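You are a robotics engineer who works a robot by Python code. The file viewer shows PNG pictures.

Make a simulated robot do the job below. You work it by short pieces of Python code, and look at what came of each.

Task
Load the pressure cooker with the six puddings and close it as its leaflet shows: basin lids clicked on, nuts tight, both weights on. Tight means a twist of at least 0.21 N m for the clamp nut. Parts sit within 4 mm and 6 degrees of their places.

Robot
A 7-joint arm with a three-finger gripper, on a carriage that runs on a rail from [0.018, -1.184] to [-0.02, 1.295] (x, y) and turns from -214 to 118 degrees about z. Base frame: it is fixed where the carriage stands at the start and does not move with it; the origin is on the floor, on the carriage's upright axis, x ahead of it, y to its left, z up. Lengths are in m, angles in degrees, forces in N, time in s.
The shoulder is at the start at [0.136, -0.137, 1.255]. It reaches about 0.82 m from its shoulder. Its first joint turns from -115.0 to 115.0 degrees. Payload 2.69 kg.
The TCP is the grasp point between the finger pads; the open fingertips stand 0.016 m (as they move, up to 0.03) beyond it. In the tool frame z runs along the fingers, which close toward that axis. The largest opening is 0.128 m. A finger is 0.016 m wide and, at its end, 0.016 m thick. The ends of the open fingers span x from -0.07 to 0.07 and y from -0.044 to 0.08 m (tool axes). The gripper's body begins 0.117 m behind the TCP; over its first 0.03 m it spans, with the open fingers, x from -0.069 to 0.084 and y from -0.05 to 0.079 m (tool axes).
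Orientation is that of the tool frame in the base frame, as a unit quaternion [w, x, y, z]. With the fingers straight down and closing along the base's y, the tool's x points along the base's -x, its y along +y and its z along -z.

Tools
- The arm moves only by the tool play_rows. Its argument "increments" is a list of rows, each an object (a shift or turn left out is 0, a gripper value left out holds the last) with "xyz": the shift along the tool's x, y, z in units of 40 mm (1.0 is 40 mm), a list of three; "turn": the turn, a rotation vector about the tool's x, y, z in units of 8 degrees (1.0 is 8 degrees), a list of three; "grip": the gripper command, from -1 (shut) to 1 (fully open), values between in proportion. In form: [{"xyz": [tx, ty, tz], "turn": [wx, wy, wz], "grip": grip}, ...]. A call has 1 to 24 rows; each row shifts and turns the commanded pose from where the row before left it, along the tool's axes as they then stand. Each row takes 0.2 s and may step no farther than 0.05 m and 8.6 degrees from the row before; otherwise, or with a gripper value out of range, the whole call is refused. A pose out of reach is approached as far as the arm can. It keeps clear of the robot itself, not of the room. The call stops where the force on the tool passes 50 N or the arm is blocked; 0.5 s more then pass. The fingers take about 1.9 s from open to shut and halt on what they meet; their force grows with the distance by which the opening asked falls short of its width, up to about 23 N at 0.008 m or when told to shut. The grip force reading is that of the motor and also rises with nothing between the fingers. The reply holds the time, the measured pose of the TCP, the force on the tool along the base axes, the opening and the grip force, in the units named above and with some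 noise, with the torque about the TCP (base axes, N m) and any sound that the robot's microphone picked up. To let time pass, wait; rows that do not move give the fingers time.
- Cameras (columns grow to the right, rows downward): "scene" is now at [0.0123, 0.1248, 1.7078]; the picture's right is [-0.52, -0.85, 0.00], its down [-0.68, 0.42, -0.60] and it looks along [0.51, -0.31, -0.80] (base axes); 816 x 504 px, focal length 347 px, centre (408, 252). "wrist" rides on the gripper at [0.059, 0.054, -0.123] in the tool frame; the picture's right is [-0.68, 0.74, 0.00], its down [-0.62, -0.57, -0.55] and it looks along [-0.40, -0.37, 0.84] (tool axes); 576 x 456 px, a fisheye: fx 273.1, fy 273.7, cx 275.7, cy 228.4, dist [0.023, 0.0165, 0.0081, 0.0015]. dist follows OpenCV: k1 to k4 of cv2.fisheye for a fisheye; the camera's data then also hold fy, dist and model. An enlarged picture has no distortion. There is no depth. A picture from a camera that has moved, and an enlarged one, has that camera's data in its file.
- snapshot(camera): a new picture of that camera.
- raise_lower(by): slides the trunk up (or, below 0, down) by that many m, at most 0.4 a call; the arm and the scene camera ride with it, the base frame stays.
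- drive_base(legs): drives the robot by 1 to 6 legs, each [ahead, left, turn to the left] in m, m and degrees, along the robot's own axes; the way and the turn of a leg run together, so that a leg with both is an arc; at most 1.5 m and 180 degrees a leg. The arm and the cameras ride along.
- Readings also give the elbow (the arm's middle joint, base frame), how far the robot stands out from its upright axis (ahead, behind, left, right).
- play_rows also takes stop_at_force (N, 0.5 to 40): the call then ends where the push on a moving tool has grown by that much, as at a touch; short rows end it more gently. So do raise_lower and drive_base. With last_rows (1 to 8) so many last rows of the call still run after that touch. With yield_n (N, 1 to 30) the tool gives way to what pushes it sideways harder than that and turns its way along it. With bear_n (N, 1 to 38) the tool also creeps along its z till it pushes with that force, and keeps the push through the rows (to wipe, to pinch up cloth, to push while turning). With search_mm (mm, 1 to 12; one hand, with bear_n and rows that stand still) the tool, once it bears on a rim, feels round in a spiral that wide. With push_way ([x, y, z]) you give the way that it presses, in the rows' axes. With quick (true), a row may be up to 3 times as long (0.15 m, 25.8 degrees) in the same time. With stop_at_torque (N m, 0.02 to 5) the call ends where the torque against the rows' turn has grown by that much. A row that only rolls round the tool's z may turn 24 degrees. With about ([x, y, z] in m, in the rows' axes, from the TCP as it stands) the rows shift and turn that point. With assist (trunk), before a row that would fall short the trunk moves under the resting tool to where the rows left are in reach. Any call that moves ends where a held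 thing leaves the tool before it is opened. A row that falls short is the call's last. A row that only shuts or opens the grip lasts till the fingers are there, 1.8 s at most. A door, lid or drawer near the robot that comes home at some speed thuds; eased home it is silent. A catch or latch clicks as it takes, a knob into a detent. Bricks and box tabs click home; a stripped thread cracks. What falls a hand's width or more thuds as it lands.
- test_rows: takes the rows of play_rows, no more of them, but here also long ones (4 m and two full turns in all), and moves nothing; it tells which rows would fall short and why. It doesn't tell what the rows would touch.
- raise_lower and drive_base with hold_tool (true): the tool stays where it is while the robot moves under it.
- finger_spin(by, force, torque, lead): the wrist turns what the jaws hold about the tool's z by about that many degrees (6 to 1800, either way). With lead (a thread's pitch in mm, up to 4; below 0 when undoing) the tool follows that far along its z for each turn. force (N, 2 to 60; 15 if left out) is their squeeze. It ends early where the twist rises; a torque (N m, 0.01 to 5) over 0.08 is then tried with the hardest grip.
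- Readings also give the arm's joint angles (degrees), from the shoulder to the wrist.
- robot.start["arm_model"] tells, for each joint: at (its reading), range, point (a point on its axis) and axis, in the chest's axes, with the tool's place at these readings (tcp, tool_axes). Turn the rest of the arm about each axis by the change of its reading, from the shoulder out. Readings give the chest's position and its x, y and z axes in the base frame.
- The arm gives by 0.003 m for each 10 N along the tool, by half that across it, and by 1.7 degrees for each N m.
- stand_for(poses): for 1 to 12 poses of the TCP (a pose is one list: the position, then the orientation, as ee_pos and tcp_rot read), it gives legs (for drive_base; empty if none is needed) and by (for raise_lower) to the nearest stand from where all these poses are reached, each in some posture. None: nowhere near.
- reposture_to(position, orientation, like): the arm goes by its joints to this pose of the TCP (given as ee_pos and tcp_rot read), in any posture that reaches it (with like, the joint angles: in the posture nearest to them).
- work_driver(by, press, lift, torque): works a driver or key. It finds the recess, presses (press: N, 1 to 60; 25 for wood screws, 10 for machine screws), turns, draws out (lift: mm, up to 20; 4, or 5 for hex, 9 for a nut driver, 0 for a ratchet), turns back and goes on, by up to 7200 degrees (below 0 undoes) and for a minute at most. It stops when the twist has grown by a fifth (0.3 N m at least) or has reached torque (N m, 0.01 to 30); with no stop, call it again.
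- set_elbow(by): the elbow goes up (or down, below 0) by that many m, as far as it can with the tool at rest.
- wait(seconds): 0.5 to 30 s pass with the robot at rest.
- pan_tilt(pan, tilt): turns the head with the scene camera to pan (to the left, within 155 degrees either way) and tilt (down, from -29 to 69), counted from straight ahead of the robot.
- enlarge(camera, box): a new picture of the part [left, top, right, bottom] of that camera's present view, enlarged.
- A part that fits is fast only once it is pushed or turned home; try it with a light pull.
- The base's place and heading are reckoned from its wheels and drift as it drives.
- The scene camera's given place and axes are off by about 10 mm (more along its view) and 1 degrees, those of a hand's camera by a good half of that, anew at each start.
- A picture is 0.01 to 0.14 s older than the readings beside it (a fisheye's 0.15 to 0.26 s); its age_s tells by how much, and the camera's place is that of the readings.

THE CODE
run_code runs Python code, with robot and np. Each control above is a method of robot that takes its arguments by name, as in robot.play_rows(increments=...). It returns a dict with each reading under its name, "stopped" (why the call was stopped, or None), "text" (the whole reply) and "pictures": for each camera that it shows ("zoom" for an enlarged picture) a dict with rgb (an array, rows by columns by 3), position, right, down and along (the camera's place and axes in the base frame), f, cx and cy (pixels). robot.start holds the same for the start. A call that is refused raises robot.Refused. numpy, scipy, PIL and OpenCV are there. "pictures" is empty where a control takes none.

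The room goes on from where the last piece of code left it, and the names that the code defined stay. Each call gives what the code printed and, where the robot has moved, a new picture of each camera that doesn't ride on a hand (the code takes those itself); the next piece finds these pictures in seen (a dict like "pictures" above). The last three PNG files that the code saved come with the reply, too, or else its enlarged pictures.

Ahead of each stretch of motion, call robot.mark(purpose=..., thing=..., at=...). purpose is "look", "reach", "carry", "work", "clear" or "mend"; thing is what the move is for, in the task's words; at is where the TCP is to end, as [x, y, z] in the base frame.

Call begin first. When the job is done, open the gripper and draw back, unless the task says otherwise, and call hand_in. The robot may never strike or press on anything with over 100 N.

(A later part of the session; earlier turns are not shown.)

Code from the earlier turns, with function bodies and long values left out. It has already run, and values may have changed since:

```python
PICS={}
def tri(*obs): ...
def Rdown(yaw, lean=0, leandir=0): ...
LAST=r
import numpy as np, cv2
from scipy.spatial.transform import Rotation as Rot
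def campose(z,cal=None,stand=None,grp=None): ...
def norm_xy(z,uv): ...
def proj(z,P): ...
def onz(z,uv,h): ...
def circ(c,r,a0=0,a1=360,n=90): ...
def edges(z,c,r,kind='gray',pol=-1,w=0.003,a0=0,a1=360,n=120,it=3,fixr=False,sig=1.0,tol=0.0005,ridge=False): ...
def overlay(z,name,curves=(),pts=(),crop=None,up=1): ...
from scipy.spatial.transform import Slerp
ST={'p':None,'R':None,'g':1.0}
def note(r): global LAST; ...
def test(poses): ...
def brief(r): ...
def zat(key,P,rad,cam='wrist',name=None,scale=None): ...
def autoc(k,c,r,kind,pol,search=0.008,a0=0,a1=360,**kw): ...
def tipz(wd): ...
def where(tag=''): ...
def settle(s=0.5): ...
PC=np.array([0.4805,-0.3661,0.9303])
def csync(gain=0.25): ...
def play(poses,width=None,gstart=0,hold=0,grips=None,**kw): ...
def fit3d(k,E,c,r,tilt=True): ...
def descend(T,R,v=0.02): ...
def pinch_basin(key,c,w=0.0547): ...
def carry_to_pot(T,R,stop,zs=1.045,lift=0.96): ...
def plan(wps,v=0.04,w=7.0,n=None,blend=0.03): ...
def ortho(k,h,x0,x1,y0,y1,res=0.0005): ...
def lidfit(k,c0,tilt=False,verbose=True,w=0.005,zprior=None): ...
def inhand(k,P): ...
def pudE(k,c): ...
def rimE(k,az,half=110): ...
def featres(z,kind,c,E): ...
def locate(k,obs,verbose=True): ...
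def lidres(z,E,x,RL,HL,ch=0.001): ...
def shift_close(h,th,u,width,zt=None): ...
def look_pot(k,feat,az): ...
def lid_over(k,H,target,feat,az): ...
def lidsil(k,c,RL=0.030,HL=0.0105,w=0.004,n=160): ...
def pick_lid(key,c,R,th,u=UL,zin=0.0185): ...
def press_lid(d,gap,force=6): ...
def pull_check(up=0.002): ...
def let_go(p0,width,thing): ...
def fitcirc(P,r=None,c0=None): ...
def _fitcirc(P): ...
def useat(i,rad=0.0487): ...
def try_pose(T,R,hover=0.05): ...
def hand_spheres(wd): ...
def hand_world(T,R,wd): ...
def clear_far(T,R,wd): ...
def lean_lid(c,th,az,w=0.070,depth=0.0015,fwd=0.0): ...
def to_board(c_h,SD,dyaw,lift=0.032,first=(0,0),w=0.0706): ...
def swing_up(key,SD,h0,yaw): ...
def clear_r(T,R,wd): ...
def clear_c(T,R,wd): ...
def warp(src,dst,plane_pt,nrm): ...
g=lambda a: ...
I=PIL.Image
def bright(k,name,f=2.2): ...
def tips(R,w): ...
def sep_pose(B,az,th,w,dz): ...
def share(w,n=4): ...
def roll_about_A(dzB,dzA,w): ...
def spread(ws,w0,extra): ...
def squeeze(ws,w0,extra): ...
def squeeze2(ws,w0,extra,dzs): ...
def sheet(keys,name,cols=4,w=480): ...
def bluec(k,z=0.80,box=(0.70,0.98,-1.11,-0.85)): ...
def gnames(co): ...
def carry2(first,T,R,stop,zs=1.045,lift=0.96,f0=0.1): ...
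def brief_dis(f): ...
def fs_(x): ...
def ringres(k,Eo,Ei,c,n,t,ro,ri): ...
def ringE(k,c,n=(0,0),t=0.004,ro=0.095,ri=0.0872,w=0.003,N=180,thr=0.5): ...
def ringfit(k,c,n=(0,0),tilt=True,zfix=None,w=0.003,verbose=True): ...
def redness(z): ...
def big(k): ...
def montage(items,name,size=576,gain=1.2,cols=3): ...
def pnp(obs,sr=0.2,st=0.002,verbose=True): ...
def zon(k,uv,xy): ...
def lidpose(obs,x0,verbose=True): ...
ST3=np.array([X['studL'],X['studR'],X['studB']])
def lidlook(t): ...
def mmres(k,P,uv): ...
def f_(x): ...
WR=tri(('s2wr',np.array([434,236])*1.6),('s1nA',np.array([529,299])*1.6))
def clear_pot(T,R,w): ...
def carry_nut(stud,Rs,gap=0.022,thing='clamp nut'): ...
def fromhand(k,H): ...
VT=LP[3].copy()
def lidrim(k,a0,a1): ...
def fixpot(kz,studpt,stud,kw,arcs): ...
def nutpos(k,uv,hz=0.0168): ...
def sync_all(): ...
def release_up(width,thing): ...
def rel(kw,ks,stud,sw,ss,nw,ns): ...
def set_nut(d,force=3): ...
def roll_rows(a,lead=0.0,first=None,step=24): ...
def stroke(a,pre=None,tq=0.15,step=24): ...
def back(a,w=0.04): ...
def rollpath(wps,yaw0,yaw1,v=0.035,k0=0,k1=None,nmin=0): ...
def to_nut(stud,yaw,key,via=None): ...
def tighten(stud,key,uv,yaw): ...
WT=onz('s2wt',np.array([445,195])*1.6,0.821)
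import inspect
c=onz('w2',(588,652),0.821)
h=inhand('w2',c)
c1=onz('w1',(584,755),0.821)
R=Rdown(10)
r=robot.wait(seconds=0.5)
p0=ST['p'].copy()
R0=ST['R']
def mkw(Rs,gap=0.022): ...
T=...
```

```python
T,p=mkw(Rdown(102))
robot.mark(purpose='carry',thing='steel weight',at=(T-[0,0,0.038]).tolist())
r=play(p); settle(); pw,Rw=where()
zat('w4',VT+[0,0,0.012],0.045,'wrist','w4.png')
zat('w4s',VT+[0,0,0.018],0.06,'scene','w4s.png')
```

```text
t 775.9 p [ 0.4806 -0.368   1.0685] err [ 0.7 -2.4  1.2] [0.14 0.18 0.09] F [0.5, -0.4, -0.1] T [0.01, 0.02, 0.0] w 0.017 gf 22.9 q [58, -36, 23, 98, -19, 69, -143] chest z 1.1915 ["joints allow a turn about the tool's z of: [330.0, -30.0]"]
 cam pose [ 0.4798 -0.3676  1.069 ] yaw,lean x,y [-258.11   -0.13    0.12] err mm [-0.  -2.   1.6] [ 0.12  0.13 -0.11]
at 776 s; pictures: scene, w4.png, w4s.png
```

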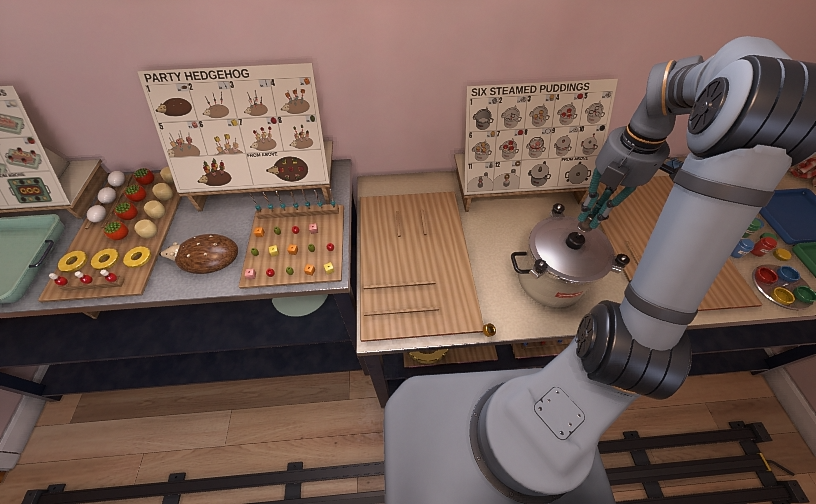

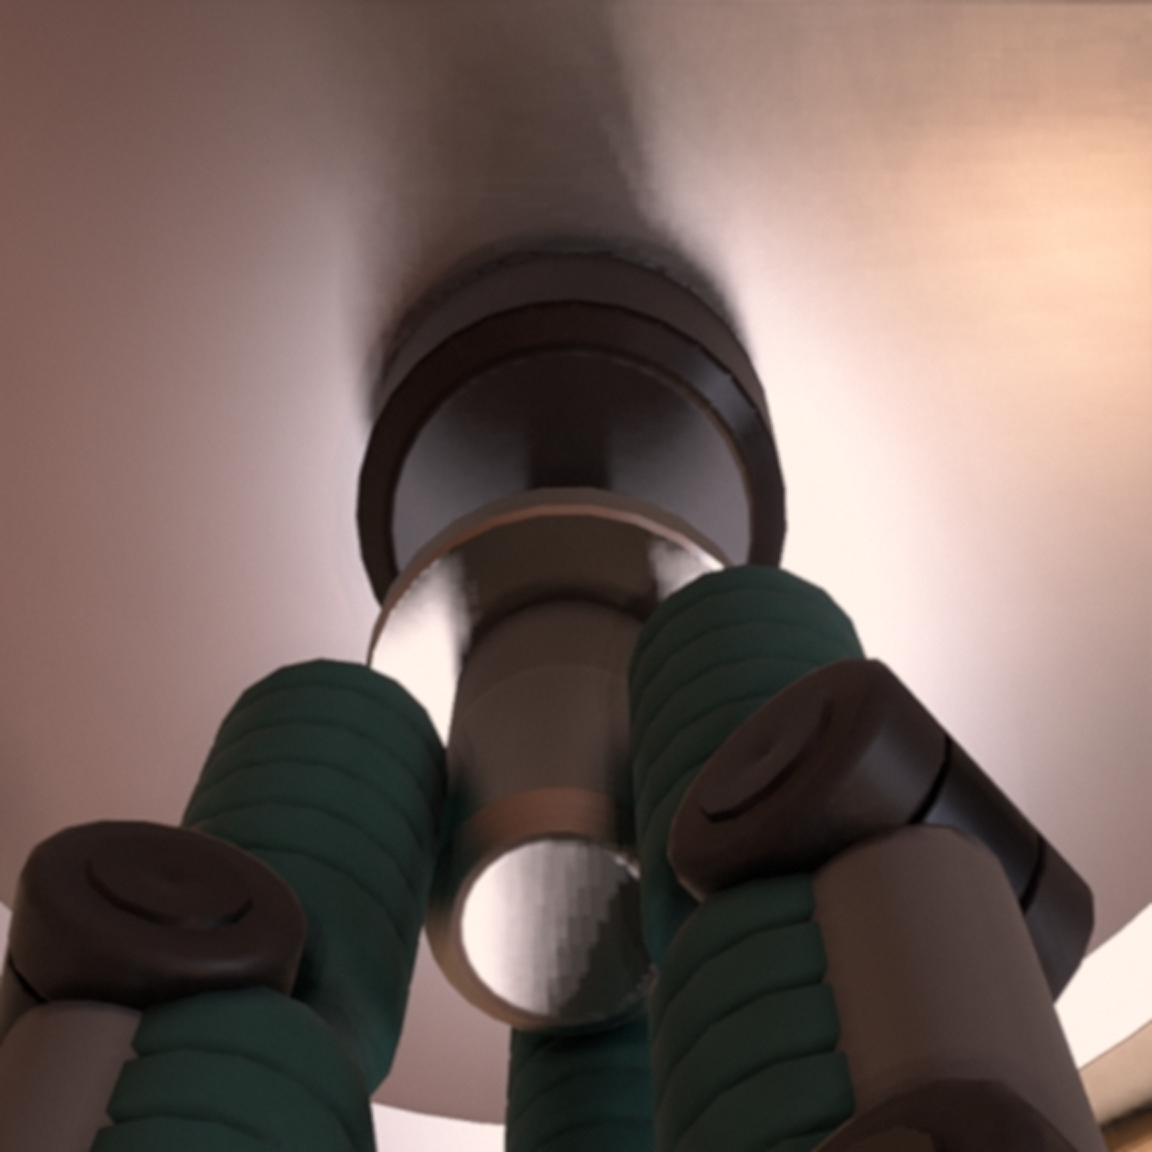

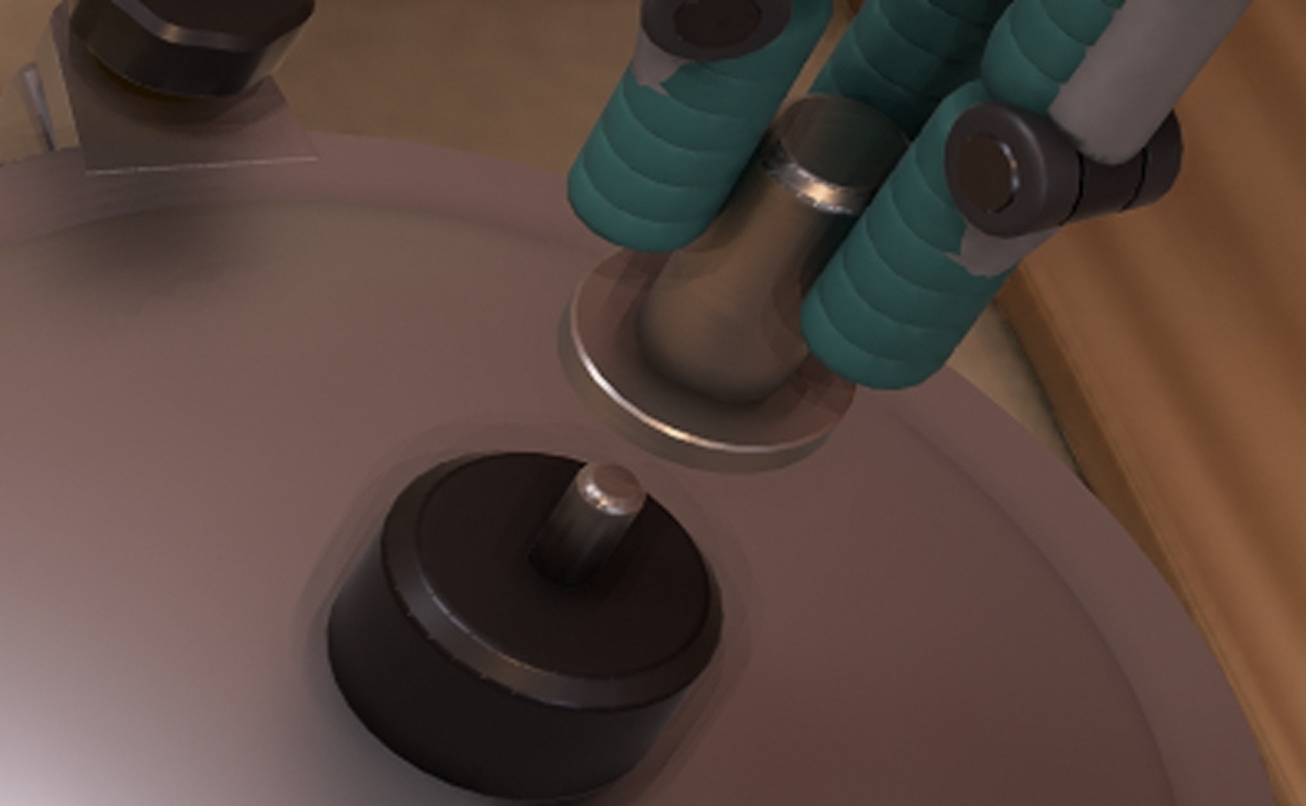

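```python
from scipy.optimize import least_squares
def cfit(k,uv,c,r,free=(0,1),fr=False):
    """fit a level circle to pixel points; returns centre"""
    z=PICS[k]; p,Rc=campose(z); D=norm_xy(z,np.array(uv,float))@Rc.T
    def f(x):
        P=p+D*((c[2]-p[2])/D[:,2])[:,None]
        return np.linalg.norm(P[:,:2]-x[:2],axis=1)-(x[2] if fr else r)
    s=least_squares(f,np.r_[c[:2],r] if fr else np.array(c[:2]),x_scale=0.001); return s.x,s.fun*1000
KT=np.r_[VT[:2],0.978]
# wrist: knob top face edge, knob outer edge, flange lower edge, stem top
kt=[(392,520),(400,470),(425,420),(470,377),(520,354),(573,347),(630,356),(680,385),(720,425),(745,480),(751,530)]
ko=[(358,515),(366,458),(392,400),(440,347),(500,313),(572,301),(640,313),(705,349),(755,405),(783,480),(786,525)]
fl=[(368,655),(385,605),(420,558),(470,514),(520,494),(570,487),(620,494),(680,522),(730,562)]
print('knob top',cfit('w4',kt,KT,0.017,fr=True))
print('knob out',cfit('w4',ko,KT-[0,0,0.003],0.02,fr=True))
zb=pw[2]-0.0524+0.001
print('flange',zb,cfit('w4',fl,np.r_[pw[:2],zb],0.0157,fr=True))
st=[(460,925),(470,885),(505,852),(555,839),(610,850),(480,978),(520,1008),(560,1015)]
print('stem top',cfit('w4',st,np.r_[pw[:2],zb+0.040],0.007,fr=True))
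# scene
vt=onz('w4s',(612,486),VT[2]); print('vent top scene',vt)
kts=[(415,530),(430,490),(470,463),(520,455),(690,550),(708,600),(690,650),(640,677),(580,677),(520,658),(460,615),(428,572)]
print('knob top s',cfit('w4s',kts,KT,0.017,fr=True))
fs=[(559,335),(566,375),(600,418),(660,456),(730,472),(790,463),(828,440)]
print('flange s',cfit('w4s',fs,np.r_[pw[:2],zb],0.0157,fr=True))
ft=[(572,320),(585,360),(620,400),(680,435),(740,447),(800,440),(845,412),(585,280),(615,255)]
print('flange top s',cfit('w4s',ft,np.r_[pw[:2],zb+0.004],0.0157,fr=True))
print('stem top s',onz('w4s',(838,140),zb+0.040))
print(campose('w4')[0],campose('w4s')[0])
```

```text
knob top (array([ 0.4804, -0.3686,  0.0164]), array([ 0.015 , -0.0107, -0.0054, -0.0114, -0.0096, -0.0004,  0.0919, -0.087 ,  0.0211, -0.0144,  0.011 ]))
knob out (array([ 0.4805, -0.3684,  0.0198]), array([ 0.1001, -0.0374, -0.0991, -0.0703,  0.0611,  0.0844,  0.0303, -0.0374, -0.0263, -0.0284,  0.023 ]))
flange 1.0175560569278843 (array([ 0.4796, -0.369 ,  0.0157]), array([ 0.1669, -0.0388, -0.2982,  0.0066,  0.0796,  0.1653,  0.0805, -0.1563, -0.0057]))
stem top (array([ 0.4796, -0.3696,  0.0063]), array([-0.0084,  0.0577,  0.0006, -0.0604,  0.0323, -0.0487,  0.0386, -0.0118]))
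vent top scene [ 0.4803 -0.3681  0.9939]
knob top s (array([ 0.4806, -0.3686,  0.0169]), array([ 0.3447,  0.4086,  0.2215, -0.035 , -0.7691, -0.0434,  0.4678,  0.565 ,  0.1312, -0.2887, -0.6492, -0.3536]))
flange s (array([ 0.4798, -0.3688,  0.0159]), array([-0.1225,  0.1407,  0.0015,  0.0231, -0.0305, -0.1304,  0.1181]))
flange top s (array([ 0.4797, -0.3686,  0.0156]), array([ 0.2121,  0.1457,  0.0058, -0.0134, -0.2309, -0.159 ,  0.3068, -0.0698, -0.1973]))
stem top s [ 0.4797 -0.3677  1.0576]
[ 0.4405 -0.4286  1.1903] [0.0057 0.0627 1.641 ]
at 776 s; pictures: none, as the robot has not moved
```

```python
csync(); p0=ST['p'].copy(); R=ST['R']; g=0.0232; d=np.array([0.0008,0.0004,0])
robot.mark(purpose='carry',thing='steel weight',at=(p0+d-[0,0,g+0.016]).tolist())
zs=list(np.arange(0.005,g-0.003,0.005))+list(g+np.array([-0.003,-0.001,0.001,0.003,0.005,0.008,0.011,0.013,0.015,0.0165,0.018,0.0195]))
r=play([(p0+d*min((i+1)/2,1)-[0,0,z],R) for i,z in enumerate(zs)],stop_at_force=3); r=settle(); brief(r); p_,R_=where(); print('went down',p0[2]-p_[2],'of',g+0.016)
zat('w5',VT+[0,0,0.0],0.045,'wrist','w5.png')
zat('w5s',VT+[0,0,0.0],0.05,'scene','w5s.png')
```

```text
t 780.0 p [ 0.4804 -0.3676  1.0297] err [-0.2 -0.4  3.4] [ 0.16 -0.34  0.12] F [0.1, -0.8, 0.0] T [-0.01, -0.03, 0.0] w 0.017 gf 23.0 q [58, -37, 27, 103, -15, 59, -139] chest z 1.1914 ["joints allow a turn about the tool's z of: [330.0, -30.0]", "stopped in row 15: the force on the tool changed by as much as was asked; the commanded pose now lies on the row's line, as far along as the tool got"]
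STOPPED stopped in row 15: the force on the tool changed by as much as was asked; the commanded pose now lies on the row's line, as far along as the tool got
t 780.5 p [ 0.4805 -0.3676  1.0297] err [ 0.9 -0.7 -0.3] [ 0.04 -0.13  0.18] F [-0.5, 0.1, -0.3] T [-0.01, -0.01, -0.04] w 0.017 gf 22.9 q [58, -37, 27, 103, -15, 59, -139] chest z 1.1915 ['mean force: [-0.01, -0.16, 0.17]']
 cam pose [ 0.4795 -0.3668  1.03  ] yaw,lean x,y [-258.16    0.22    0.11] err mm [-0.  0. -0.] [ 0.04 -0.12 -0.07]
went down 0.03896883821112307 of 0.0392
at 780 s; pictures: scene, w5.png, w5s.png
```

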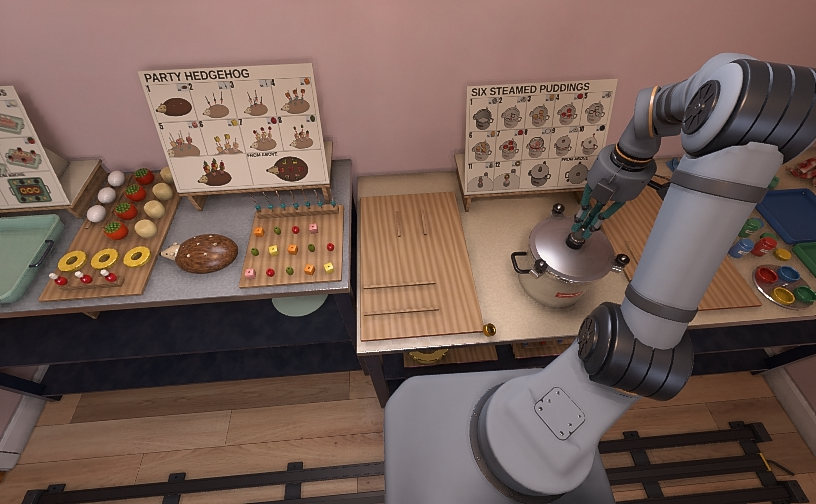

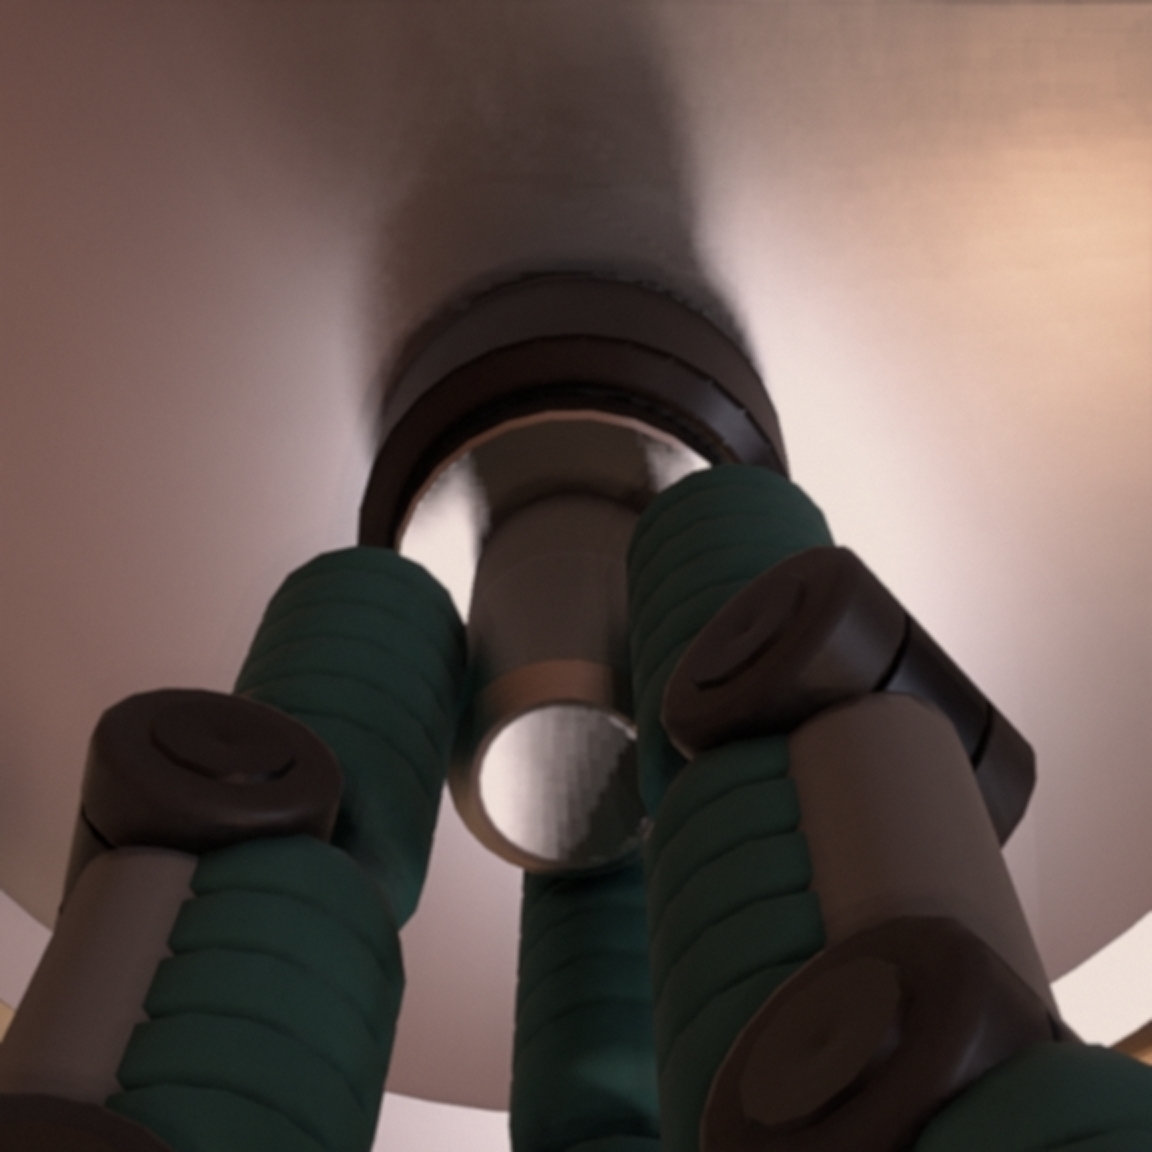

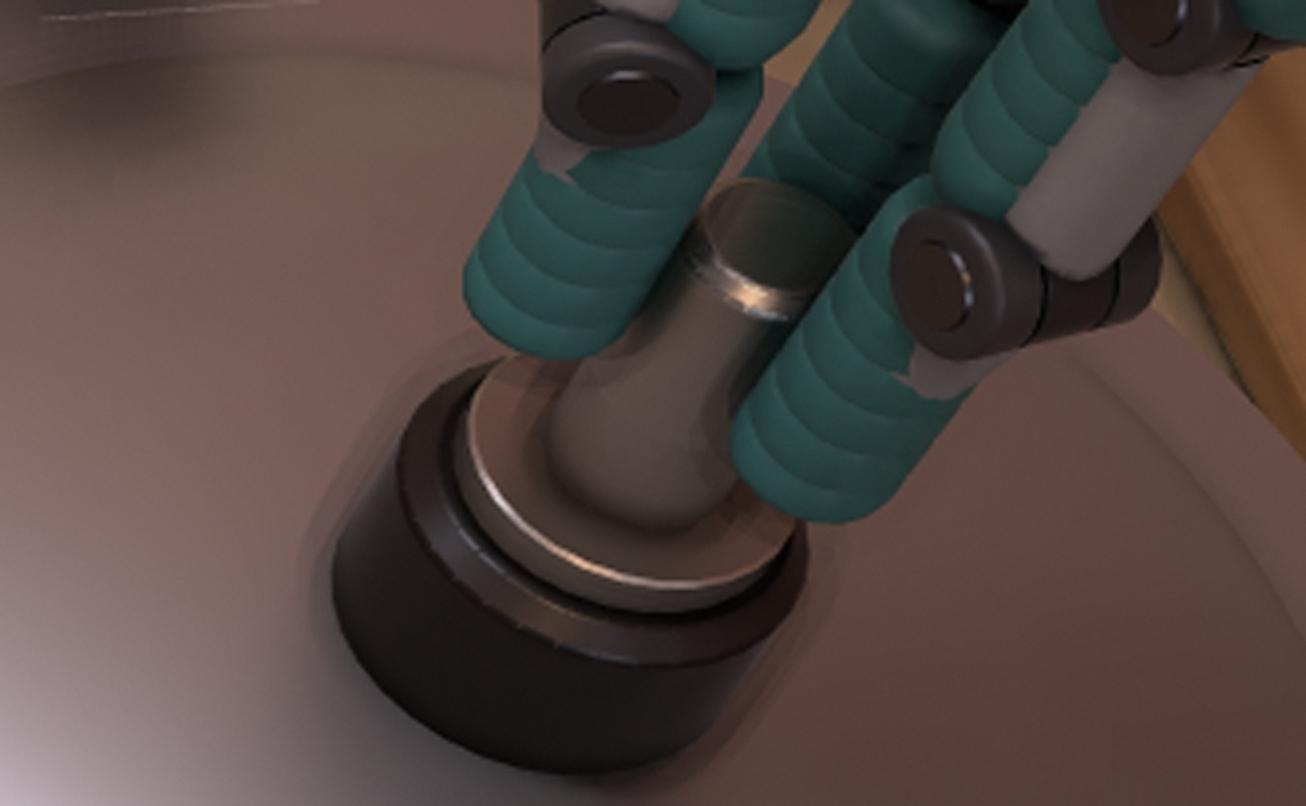

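```python
zat('r3s',WR[0],0.03,'scene','r3s.png')
for k in ('s1nA','n13r','s2wr','r3s'):
    print(k,big(k).shape,campose(k)[0],np.ravel(proj(k,WR[0])))
I.fromarray(big('n13r')).save('a1.png')
I.fromarray(big('s1nA')).save('a2.png')
```

```text
s1nA (806, 1306, 3) [ 0.0149 -0.5287  1.6381] [846.4835 475.2809]
n13r (1152, 1152, 3) [ 0.4758 -0.319   1.102 ] [582.8916 589.3219]
s2wr (806, 1306, 3) [0.0054 0.0625 1.6423] [694.9778 382.0566]
r3s (806, 1306, 3) [0.0057 0.0627 1.641 ] [672.9082 416.2727]
at 780 s; pictures: r3s.png, a1.png, a2.png
```

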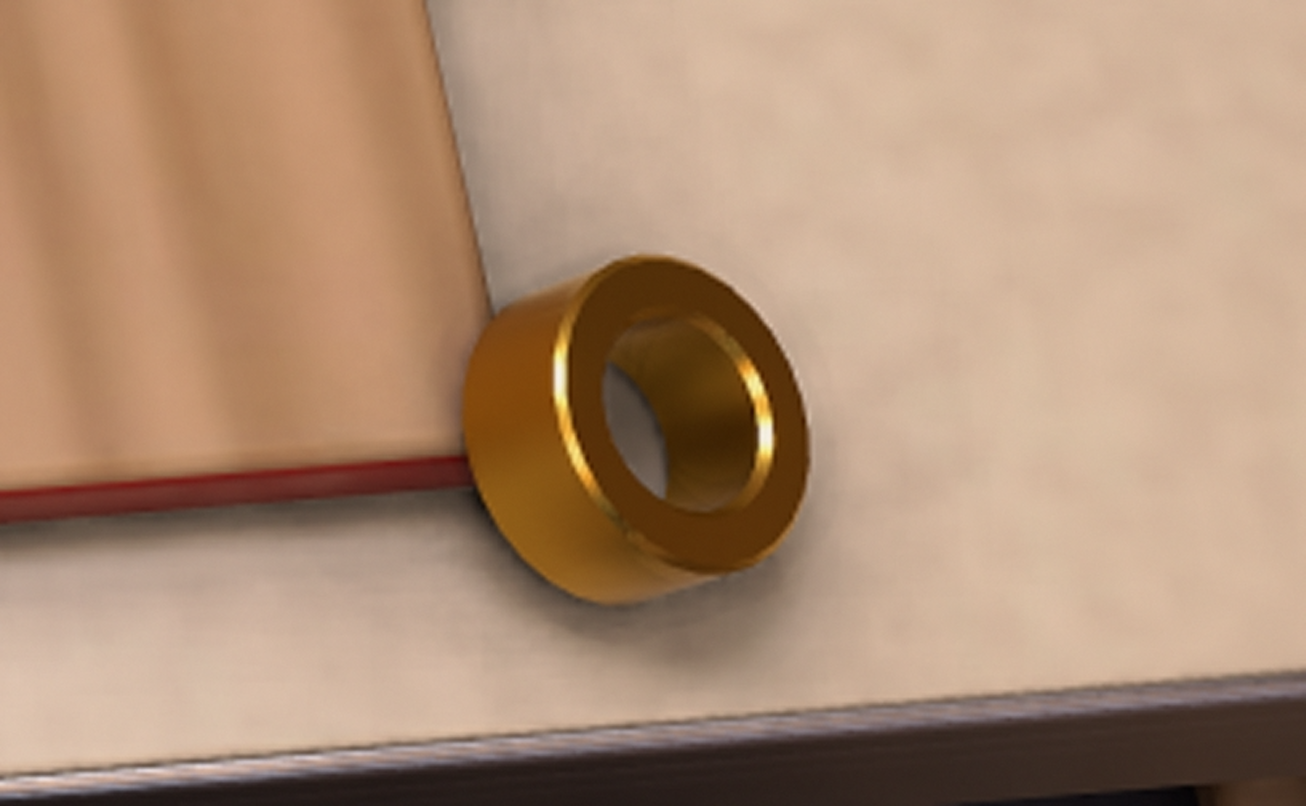

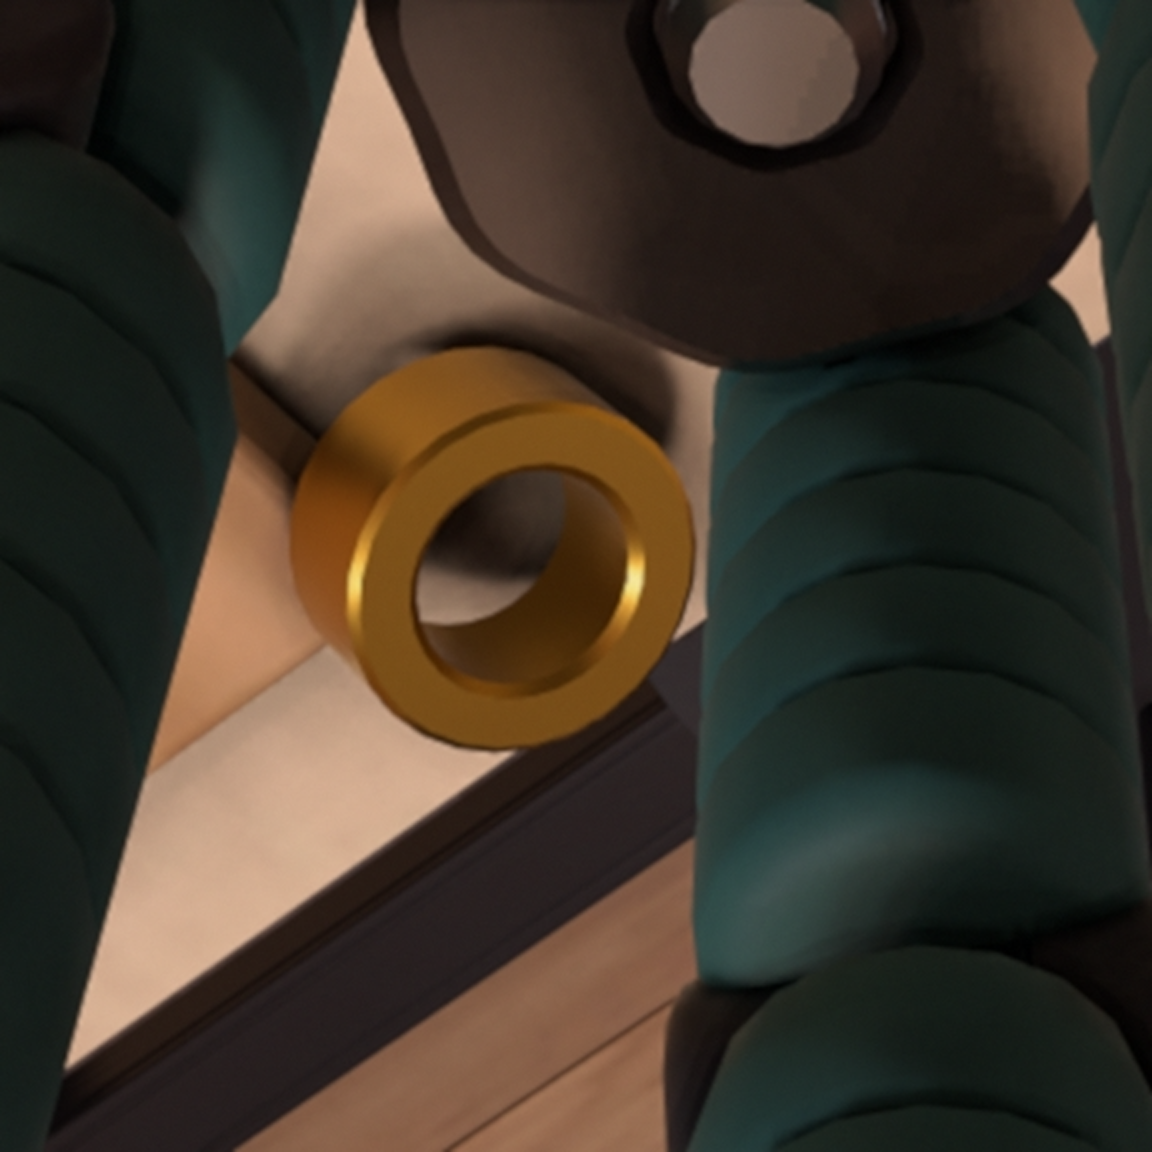

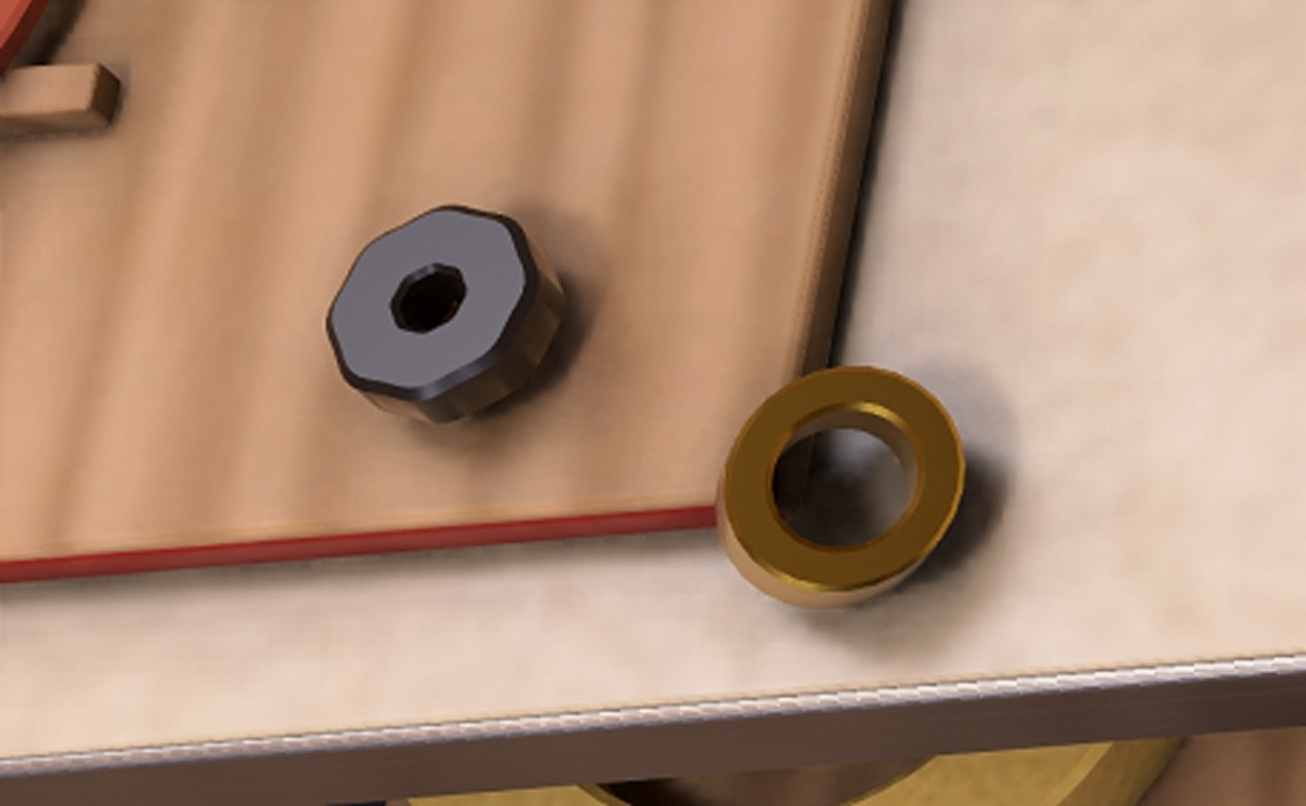

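```python
RO={'r3s':dict(to=[(648,254),(700,272),(760,325),(797,385),(809,450),(795,520),(760,562),(715,574),(660,558),(605,508),(568,440),(555,375),(567,315),(600,272)],
 bo=[(464,405),(470,460),(495,520),(540,572),(590,601),(475,350)],
 ti=[(603,385),(615,335),(660,307),(710,318),(755,365),(774,430),(762,485),(712,514),(660,497),(620,450)],
 bi=[(615,365),(645,400),(663,445),(667,490)]),
'n13r':dict(to=[(347,600),(358,540),(400,475),(470,420),(550,402),(620,417),(675,470),(694,550),(675,635),(610,712),(510,750),(430,732),(370,675)],
 bo=[(291,540),(305,470),(345,408),(410,362),(480,345),(530,354)],
 ti=[(412,595),(430,530),(480,480),(545,464),(610,487),(643,560),(625,635),(570,683),(500,697),(440,670)],
 bi=[(565,500),(560,545),(525,595),(470,623),(430,623)]),
's1nA':dict(to=[(723,485),(740,430),(790,383),(860,366),(925,388),(965,460),(945,525),(890,577),(820,592),(760,565)],
 bo=[(718,510),(735,560),(775,597),(820,608),(860,600)],
 ti=[(767,480),(790,425),(855,402),(910,430),(922,475),(895,530),(835,550),(785,527)],
 bi=[(810,435),(850,427),(895,450),(912,490)])}
def nvec(a,b): n=np.array([a,b,1.]); return n/np.linalg.norm(n)
def ringres(k,obs,c,n,ro,ri,h,ch=0.0006):
    z=PICS[k]; p,Rc=campose(z); out=[]
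    for key,(r_,dz) in dict(to=(ro,ch),bo=(ro,h-ch),ti=(ri+ch,0),bi=(ri,h-ch)).items():
        if key not in obs: continue
        D=norm_xy(z,np.array(obs[key],float))@Rc.T; cc=c-n*dz
        P=p+D*(((cc-p)@n)/(D@n))[:,None]; out.append(np.linalg.norm(P-cc,axis=1)-r_)
    return np.concatenate(out)*1000
def fitring(RO,c0,n0=(0,-0.5),geo=None,wo=0.5):
    ks=list(RO)
    def f(x):
        n=nvec(*x[3:5]); g=x[5:8] if geo is None else geo
        return np.concatenate([ringres(k,RO[k],x[:3]+x[8+3*i:11+3*i],n,*g) for i,k in enumerate(ks)]+[x[8:]*1000*wo,(x[5:8]-[0.016,0.01,0.016])*1e-2])
    s=least_squares(f,np.r_[c0,n0,0.016,0.01,0.016,np.zeros(3*len(ks))],x_scale=np.r_[[1e-3]*3,.02,.02,[1e-3]*(3+3*len(ks))],loss='soft_l1',f_scale=0.2)
    n=nvec(*s.x[3:5]); print('c',s.x[:3].round(4),'n',n.round(3),'tilt',np.degrees(np.arccos(n[2])).round(1),'az',np.degrees(np.arctan2(n[1],n[0])).round(1),'ro,ri,h',s.x[5:8].round(5),'off',(s.x[8:]*1000).round(1),'rms',np.sqrt(np.mean(s.fun**2)).round(3))
    return s.x[:3],n,s.x[5:8]
RC,RN,RG=fitring(RO,WR[0],wo=0.3)
for k in RO: fitring({k:RO[k]},RC,RN[:2]/RN[2],geo=RG)
ro,ri,h=RG
low=RC-RN*h; u=np.array([0,0,-1.])-RN*(-RN[2]); u/=np.linalg.norm(u)
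print('lowest point',low+u*ro,'highest bottom pt',low-u*ro)
# board edges
for k,pts in (('r3s',[(428,0),(490,305),(0,488),(465,455)]),('s1nA',[(858,0),(795,365),(0,560),(715,505)])):
    print(k,[onz(k,uv,0.792).round(4) for uv in pts])
print([onz('r3s',uv,0.780).round(4) for uv in ((0,775),(1300,672))])
```

```text
c [ 0.3355 -0.1646  0.8029] n [-0.147 -0.45   0.881] tilt 28.2 az -108.1 ro,ri,h [0.0157 0.0099 0.0161] off [-0.2 -0.8 -0.1  4.5  2.4  0.2 -0.6 -0.1 -0.1] rms 0.242
c [ 0.3359 -0.1658  0.8014] n [-0.139 -0.452  0.881] tilt 28.2 az -107.1 ro,ri,h [0.016 0.01  0.016] off [-0. -0. -0.] rms 0.194
c [ 0.3401 -0.1625  0.8035] n [-0.15  -0.451  0.88 ] tilt 28.4 az -108.4 ro,ri,h [0.016 0.01  0.016] off [-0. -0. -0.] rms 0.135
c [ 0.3336 -0.166   0.8059] n [-0.151 -0.423  0.894] tilt 26.7 az -109.6 ro,ri,h [0.016 0.01  0.016] off [-0.  0. -0.] rms 0.171
lowest point [ 0.3336 -0.1705  0.7813] highest bottom pt [ 0.3422 -0.1442  0.7961]
r3s [array([ 0.3858, -0.1506,  0.792 ]), array([ 0.3521, -0.1506,  0.792 ]), array([ 0.3362, -0.0981,  0.792 ]), array([ 0.3365, -0.1451,  0.792 ])]
s1nA [array([ 0.4142, -0.1479,  0.792 ]), array([ 0.3564, -0.1494,  0.792 ]), array([ 0.3344, -0.04  ,  0.792 ]), array([ 0.3358, -0.1419,  0.792 ])]
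[array([ 0.3111, -0.0957,  0.78  ]), array([ 0.3129, -0.2271,  0.78  ])]
at 780 s; pictures: none, as the robot has not moved
```

```python
RC=np.array([0.3357,-0.1654,0.802]); sv=dict(ST)
def quat(R): q=R.as_quat(); return [q[3],q[0],q[1],q[2]]
def ringpose(yaw,d=0.011,w=0.042,back=0):
    R=Rdown(yaw,28.2,72); return RC+RN*(tipz(w)-d+back),R
print(tipz(0.042),tipz(0.031), Rdown(102,28.2,72).apply([0,0,1]))
for yaw in (102,-18,222):
    T,R=ringpose(yaw); T1,_=ringpose(yaw,back=0.04)
    print(yaw,T,clear_pot(T,R,0.042),clear_pot(T1,R,0.042))
    s=robot.stand_for(poses=[list(T)+quat(R),list(T1)+quat(R),list(ST['p']+[0,0,0.05])+quat(Rdown(yaw))]); print(s['text'])
T,R=ringpose(102); T1,_=ringpose(102,back=0.04); p0=ST['p']
p=plan([(p0+[0,0,0.045],None),(np.array([0.37,-0.22,1.04]),Rdown(102,8,72)),(T1+RN*0.05,R),(T1,R),(T,R)],blend=0.03)
print(len(p),test(p))
print(robot.start['arm_model'])
```

```text
0.029586771675443203 0.02891408519927685 [ 0.146   0.4494 -0.8813]
102 [ 0.333  -0.1738  0.8184] [ 51.4  37.1  68.3 303. ] [ 51.5  39.3  76.9 322.5]
legs: []
by: 0.0
-18 [ 0.333  -0.1738  0.8184] [ 51.4  37.1  68.3 303. ] [ 51.5  39.3  76.9 322.5]
legs: []
by: 0.0
222 [ 0.333  -0.1738  0.8184] [ 22.5  -8.8  21.9 303. ] [ 30.4  -3.6  54.6 322.5]
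legs: []
by: 0.0
13 would fall short: row 9, 10, 11, 12, 13 (row 9: joint 1, 7 at its end (1 is at the shoulder); short by 0.01 m and 1.0 degrees; another posture of the arm reaches the last pose; with assist the robot looks for a place from which the rows are in reach)
{'at': [60.85, 21.49, 23.4, 113.41, -13.22, 50.31, -95.56], 'range': [[-112.0, 112.0], [-135.0, 135.0], [-18.0, 155.0], [2.0, 147.0], [-164.0, 164.0], [-164.0, 164.0], [-172.0, 172.0]], 'point': [[0.06, 0.0, -0.1], [0.1365, -0.1371, -0.02], [0.1365, -0.1371, 0.0], [0.156, -0.2821, 0.2496], [0.1662, -0.3581, 0.2193], [0.1806, -0.4656, 0.1037], [0.1806, -0.4656, 0.0337]], 'axis': [[0.0, 0.0, -1.0], [0.0, 0.0, -1.0], [0.9911, 0.1332, 0.0], [0.9911, 0.1332, 0.0], [0.0912, -0.6784, -0.729], [0.8619, -0.084, -0.5002], [0.0, 0.0, -1.0]], 'slides': [False, False, False, False, False, False, False], 'tcp': [0.1806, -0.4656, -0.1763], 'tool_axes': [[-1.0, 0.0, 0.0], [0.0, 1.0, 0.0], [0.0, 0.0, -1.0]]}
at 780 s; pictures: scene
```

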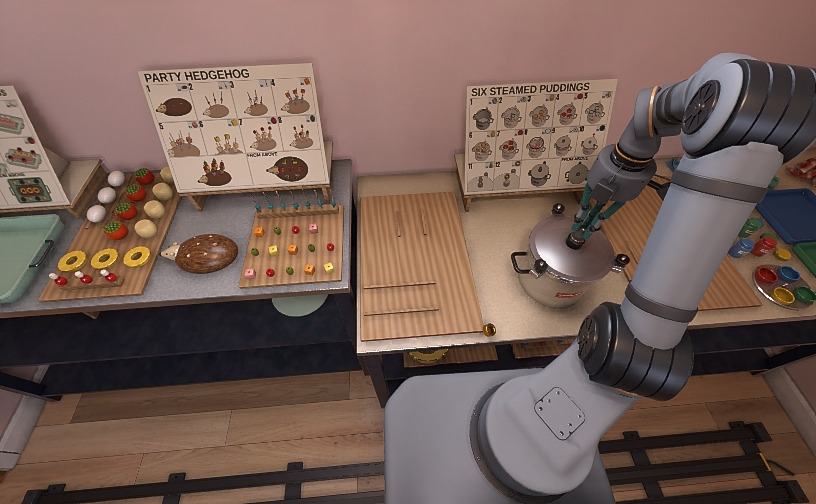

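```python
def mkr(yaw,back=0.03,via=(0.38,-0.22,1.05)):
    T,R=ringpose(yaw); T1,_=ringpose(yaw,back=back); p0=ST['p']
    p=plan([(p0+[0,0,0.035],None),(np.array(via),Rdown(102+(yaw-102)*0.6,6,72)),(T1+RN*0.05,R),(T1,R),(T,R)],blend=0.03)
    return p
for yaw in (-18,0,20,42,60,80):
    p=mkr(yaw); print(yaw,len(p),test(p),np.min([clear_pot(q,R_,0.042) for q,R_ in p[3:]],0))
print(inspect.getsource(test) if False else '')
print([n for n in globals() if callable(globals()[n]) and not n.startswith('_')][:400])
```

```text
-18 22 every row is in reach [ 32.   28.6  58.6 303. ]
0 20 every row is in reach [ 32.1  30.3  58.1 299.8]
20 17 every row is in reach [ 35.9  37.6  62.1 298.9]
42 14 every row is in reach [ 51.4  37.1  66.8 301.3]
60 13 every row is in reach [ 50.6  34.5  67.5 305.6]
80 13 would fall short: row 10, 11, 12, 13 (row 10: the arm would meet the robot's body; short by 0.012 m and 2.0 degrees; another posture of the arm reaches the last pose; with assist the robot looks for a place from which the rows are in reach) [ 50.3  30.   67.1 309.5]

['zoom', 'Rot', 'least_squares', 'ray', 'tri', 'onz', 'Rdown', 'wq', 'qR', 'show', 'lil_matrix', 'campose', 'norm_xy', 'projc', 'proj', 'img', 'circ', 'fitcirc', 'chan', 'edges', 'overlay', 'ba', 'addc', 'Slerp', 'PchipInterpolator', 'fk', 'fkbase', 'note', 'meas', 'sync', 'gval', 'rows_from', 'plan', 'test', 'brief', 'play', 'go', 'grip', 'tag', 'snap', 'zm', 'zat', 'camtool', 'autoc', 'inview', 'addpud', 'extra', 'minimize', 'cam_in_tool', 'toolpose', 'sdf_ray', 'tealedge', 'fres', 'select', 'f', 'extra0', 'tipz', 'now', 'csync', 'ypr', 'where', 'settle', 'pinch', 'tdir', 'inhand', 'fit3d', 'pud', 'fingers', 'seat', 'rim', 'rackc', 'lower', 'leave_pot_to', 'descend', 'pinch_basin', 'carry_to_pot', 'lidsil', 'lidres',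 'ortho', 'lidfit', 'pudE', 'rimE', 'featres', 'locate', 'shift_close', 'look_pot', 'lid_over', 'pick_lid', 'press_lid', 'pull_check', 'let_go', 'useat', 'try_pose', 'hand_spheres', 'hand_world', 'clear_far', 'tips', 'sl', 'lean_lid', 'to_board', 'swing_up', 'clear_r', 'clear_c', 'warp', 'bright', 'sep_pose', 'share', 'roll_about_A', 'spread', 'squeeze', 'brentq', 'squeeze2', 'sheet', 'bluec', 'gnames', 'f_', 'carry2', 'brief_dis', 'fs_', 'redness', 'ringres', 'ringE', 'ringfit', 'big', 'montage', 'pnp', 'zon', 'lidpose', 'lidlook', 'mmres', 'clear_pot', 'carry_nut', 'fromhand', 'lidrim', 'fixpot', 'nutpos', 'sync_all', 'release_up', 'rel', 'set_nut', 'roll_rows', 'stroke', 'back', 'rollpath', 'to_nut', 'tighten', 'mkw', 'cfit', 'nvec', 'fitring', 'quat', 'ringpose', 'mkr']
at 780 s; pictures: scene
```

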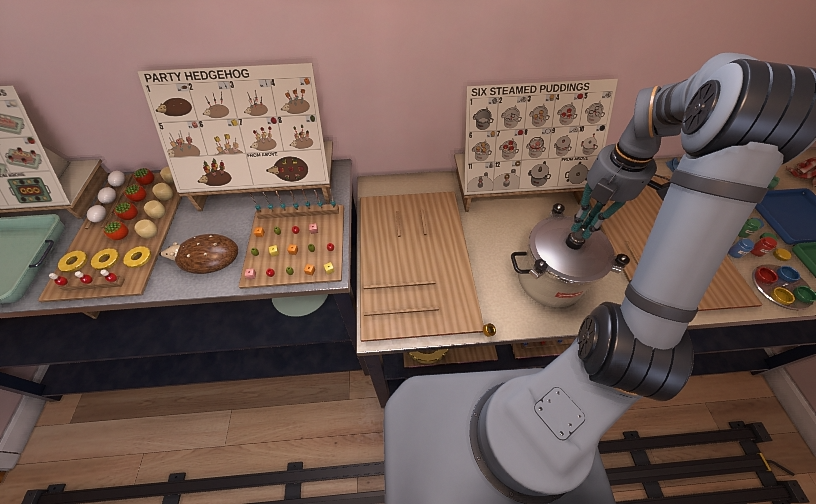

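```python
print({k:v for k,v in LAST.items() if k not in('pictures','text')})
```

```text
{'stopped': None, 't': 780.5, 'ee_pos': [0.4805, -0.3676, 1.0297], 'tcp_rot': [-0.002, 0.778, -0.629, 0.001], 'ft_force': [-0.5, 0.1, -0.3], 'mean force': [-0.01, -0.16, 0.17], 'ft_torque': [-0.01, -0.01, -0.04], 'grip_width': 0.017, 'gripper_force': 22.9, 'joint angles': [58.4, -37.1, 26.6, 103.0, -15.4, 58.7, -139.3], 'elbow': [0.2909, -0.295, 1.4326], 'trunk travel left (down, up)': [-0.808, 0.182], 'robot x, y, heading': [-0.0018, -0.1016, -0.2], 'stands out': [0.539, 0.219, 1.609, 1.295], 'chest position': [0.0017, -0.1013, 1.1915], 'chest axes': [[1.0, -0.0031, 0.0], [0.0031, 1.0, 0.0], [0.0, 0.0, 1.0]], 'head pan, tilt': [-3.0, 55.9]}
at 780 s; pictures: none, as the robot has not moved
```

```python
AMm=robot.start['arm_model']
def fkall(q,r=None):
    r=r or LAST; P=np.array(AMm['point'],float); A=np.array(AMm['axis'],float); tcp=np.array(AMm['tcp'],float); Rt=np.array(AMm['tool_axes'],float).T
    for i in range(7):
        Ri=Rot.from_rotvec(A[i]/np.linalg.norm(A[i])*np.radians(q[i]-AMm['at'][i])).as_matrix()
        P[i+1:]=(P[i+1:]-P[i])@Ri.T+P[i]; A[i+1:]=A[i+1:]@Ri.T; tcp=Ri@(tcp-P[i])+P[i]; Rt=Ri@Rt
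    C=np.array(r['chest axes']).T; o=np.array(r['chest position'])
    return P@C.T+o,C@tcp+o,Rot.from_matrix(C@Rt)
q=np.array(LAST['joint angles']); P,t_,R_=fkall(q); print(P.round(3),t_)
rng=np.array(AMm['range'])
def ik(q0,T,R):
    def f(q):
        P,t,Rr=fkall(q); return np.r_[(t-T)*1000,(Rr*R.inv()).as_rotvec()*300,(q-q0)*0.02]
    return least_squares(f,np.clip(q0,rng[:,0]+.01,rng[:,1]-.01),bounds=(rng[:,0],rng[:,1])).x
p=mkr(-18)
for i,(T_,R_) in enumerate(p):
    q=ik(q,T_,R_); P,_,_=fkall(q)
    if i%3==0 or i==len(p)-1: print(i,T_.round(3),q.round(0),'elbow',P[3].round(3),'j5',P[4].round(3),'j6',P[5].round(3),'j7',P[6].round(3))
```

```text
[[ 0.062 -0.101  1.092]
 [ 0.144 -0.235  1.172]
 [ 0.144 -0.235  1.192]
 [ 0.292 -0.294  1.433]
 [ 0.367 -0.323  1.412]
 [ 0.48  -0.368  1.311]
 [ 0.481 -0.368  1.241]] [ 0.4816 -0.3673  1.031 ]
0 [ 0.48  -0.367  1.052] [  58.  -37.   24.  101.  -17.   64. -141.] elbow [ 0.284 -0.29   1.439] j5 [ 0.359 -0.32   1.424] j6 [ 0.479 -0.367  1.332] j7 [ 0.479 -0.367  1.262]
3 [ 0.452 -0.327  1.061] [  56.  -38.   17.  111.  -15.   62. -119.] elbow [ 0.259 -0.27   1.456] j5 [ 0.335 -0.295  1.438] j6 [ 0.453 -0.335  1.341] j7 [ 0.453 -0.333  1.271]
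6 [ 0.424 -0.285  1.057] [ 54. -39.  10. 123. -10.  56. -95.] elbow [ 0.235 -0.251  1.468] j5 [ 0.311 -0.271  1.444] j6 [ 0.423 -0.302  1.336] j7 [ 0.423 -0.298  1.266]
9 [ 0.395 -0.243  1.052] [ 50. -39.   2. 134.  -6.  50. -71.] elbow [ 0.208 -0.231  1.477] j5 [ 0.283 -0.246  1.447] j6 [ 0.39  -0.267  1.331] j7 [ 0.391 -0.261  1.261]
12 [ 0.369 -0.218  1.021] [ 50. -37.   3. 145.   8.  39. -60.] elbow [ 0.212 -0.233  1.476] j5 [ 0.28  -0.248  1.431] j6 [ 0.361 -0.266  1.296] j7 [ 0.363 -0.254  1.227]
15 [ 0.346 -0.214  0.957] [ 70. -56.  22. 147.  51.  26. -80.] elbow [ 0.252 -0.284  1.444] j5 [ 0.299 -0.296  1.378] j6 [ 0.329 -0.303  1.222] j7 [ 0.333 -0.281  1.156]
18 [ 0.323 -0.21   0.894] [  95.  -78.   43.  139.   86.   32. -104.] elbow [ 0.259 -0.325  1.376] j5 [ 0.29  -0.335  1.3  ] j6 [ 0.285 -0.333  1.142] j7 [ 0.294 -0.302  1.08 ]
21 [ 0.333 -0.174  0.818] [ 104.  -94.   61.  127.  103.   35. -114.] elbow [ 0.289 -0.299  1.301] j5 [ 0.313 -0.303  1.222] j6 [ 0.292 -0.3    1.065] j7 [ 0.302 -0.268  1.003]
at 780 s; pictures: none, as the robot has not moved
```

```python
def mkr2(back=0.022,full=False):
    T,R=ringpose(-18); T1,_=ringpose(-18,back=back); p0=ST['p']
    w=[(p0+[0,0,0.038],None),(np.array([0.385,-0.215,1.045]),Rdown(35,2,72)),(np.array([0.345,-0.19,0.94]),Rdown(0,14,72)),(T1+RN*0.025,R),(T1,R)]
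    if full: w.append((T,R))
    return plan(w,blend=0.03)
p=mkr2(full=True); print(len(p),test(p),np.min([clear_pot(q,R_,0.042) for q,R_ in p[3:]],0))
assert test(p).startswith('every')
robot.mark(purpose='clear',thing='steel weight',at=(ST['p']+[0,0,0.038]).tolist())
release_up(0.028,'steel weight')
zat('w6s',VT,0.05,'scene','w6s.png')
p=mkr2(); t=test(p); print(len(p),t); assert t.startswith('every')
print([ (q-ST['p']).round(3) for q,_ in p[:3]])
robot.mark(purpose='reach',thing='brass ring weight',at=ringpose(-18)[0].tolist())
r=play(p,width=0.042,gstart=2); settle(); where()
zat('r4',RC,0.035,'wrist','r4.png')
zat('r4s',RC+[0,0,0.01],0.05,'scene','r4s.png')
```

```text
22 every row is in reach [ 33.3  37.1  57.5 303. ]
t 781.0 p [ 0.4804 -0.3675  1.0297] err [ 0.8 -0.6 -0.3] [ 0.04 -0.13  0.18] F [0.5, -0.7, 0.0] T [-0.01, 0.02, 0.02] w 0.0281 gf 0.1 q [58, -37, 27, 103, -15, 59, -139] chest z 1.1915 ['mean force: [-0.31, -0.1, -0.02]', "joints allow a turn about the tool's z of: [330.0, -30.0]"]
21 every row is in reach
[array([-0.   , -0.   ,  0.022]), array([-0.008,  0.012,  0.036]), array([-0.017,  0.028,  0.034])]
t 785.7 p [ 0.331  -0.1858  0.8377] err [ 1.3 -2.2 -0.1] [ 0.27 -0.14 -0.06] F [0.0, -0.1, 1.0] T [0.02, -0.07, -0.01] w 0.0422 gf 0.0 q [107, -95, 57, 127, 93, 33, -105] chest z 1.1894 ["joints allow a turn about the tool's z of: [310.0, -20.0]"]
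 cam pose [ 0.3284 -0.1858  0.8378] yaw,lean x,y [-18.19   8.39  25.79] err mm [-1.3 -2.2  0.1] [ 0.07  0.05 -0.15]
at 786 s; pictures: scene, w6s.png, r4.png, r4s.png
```

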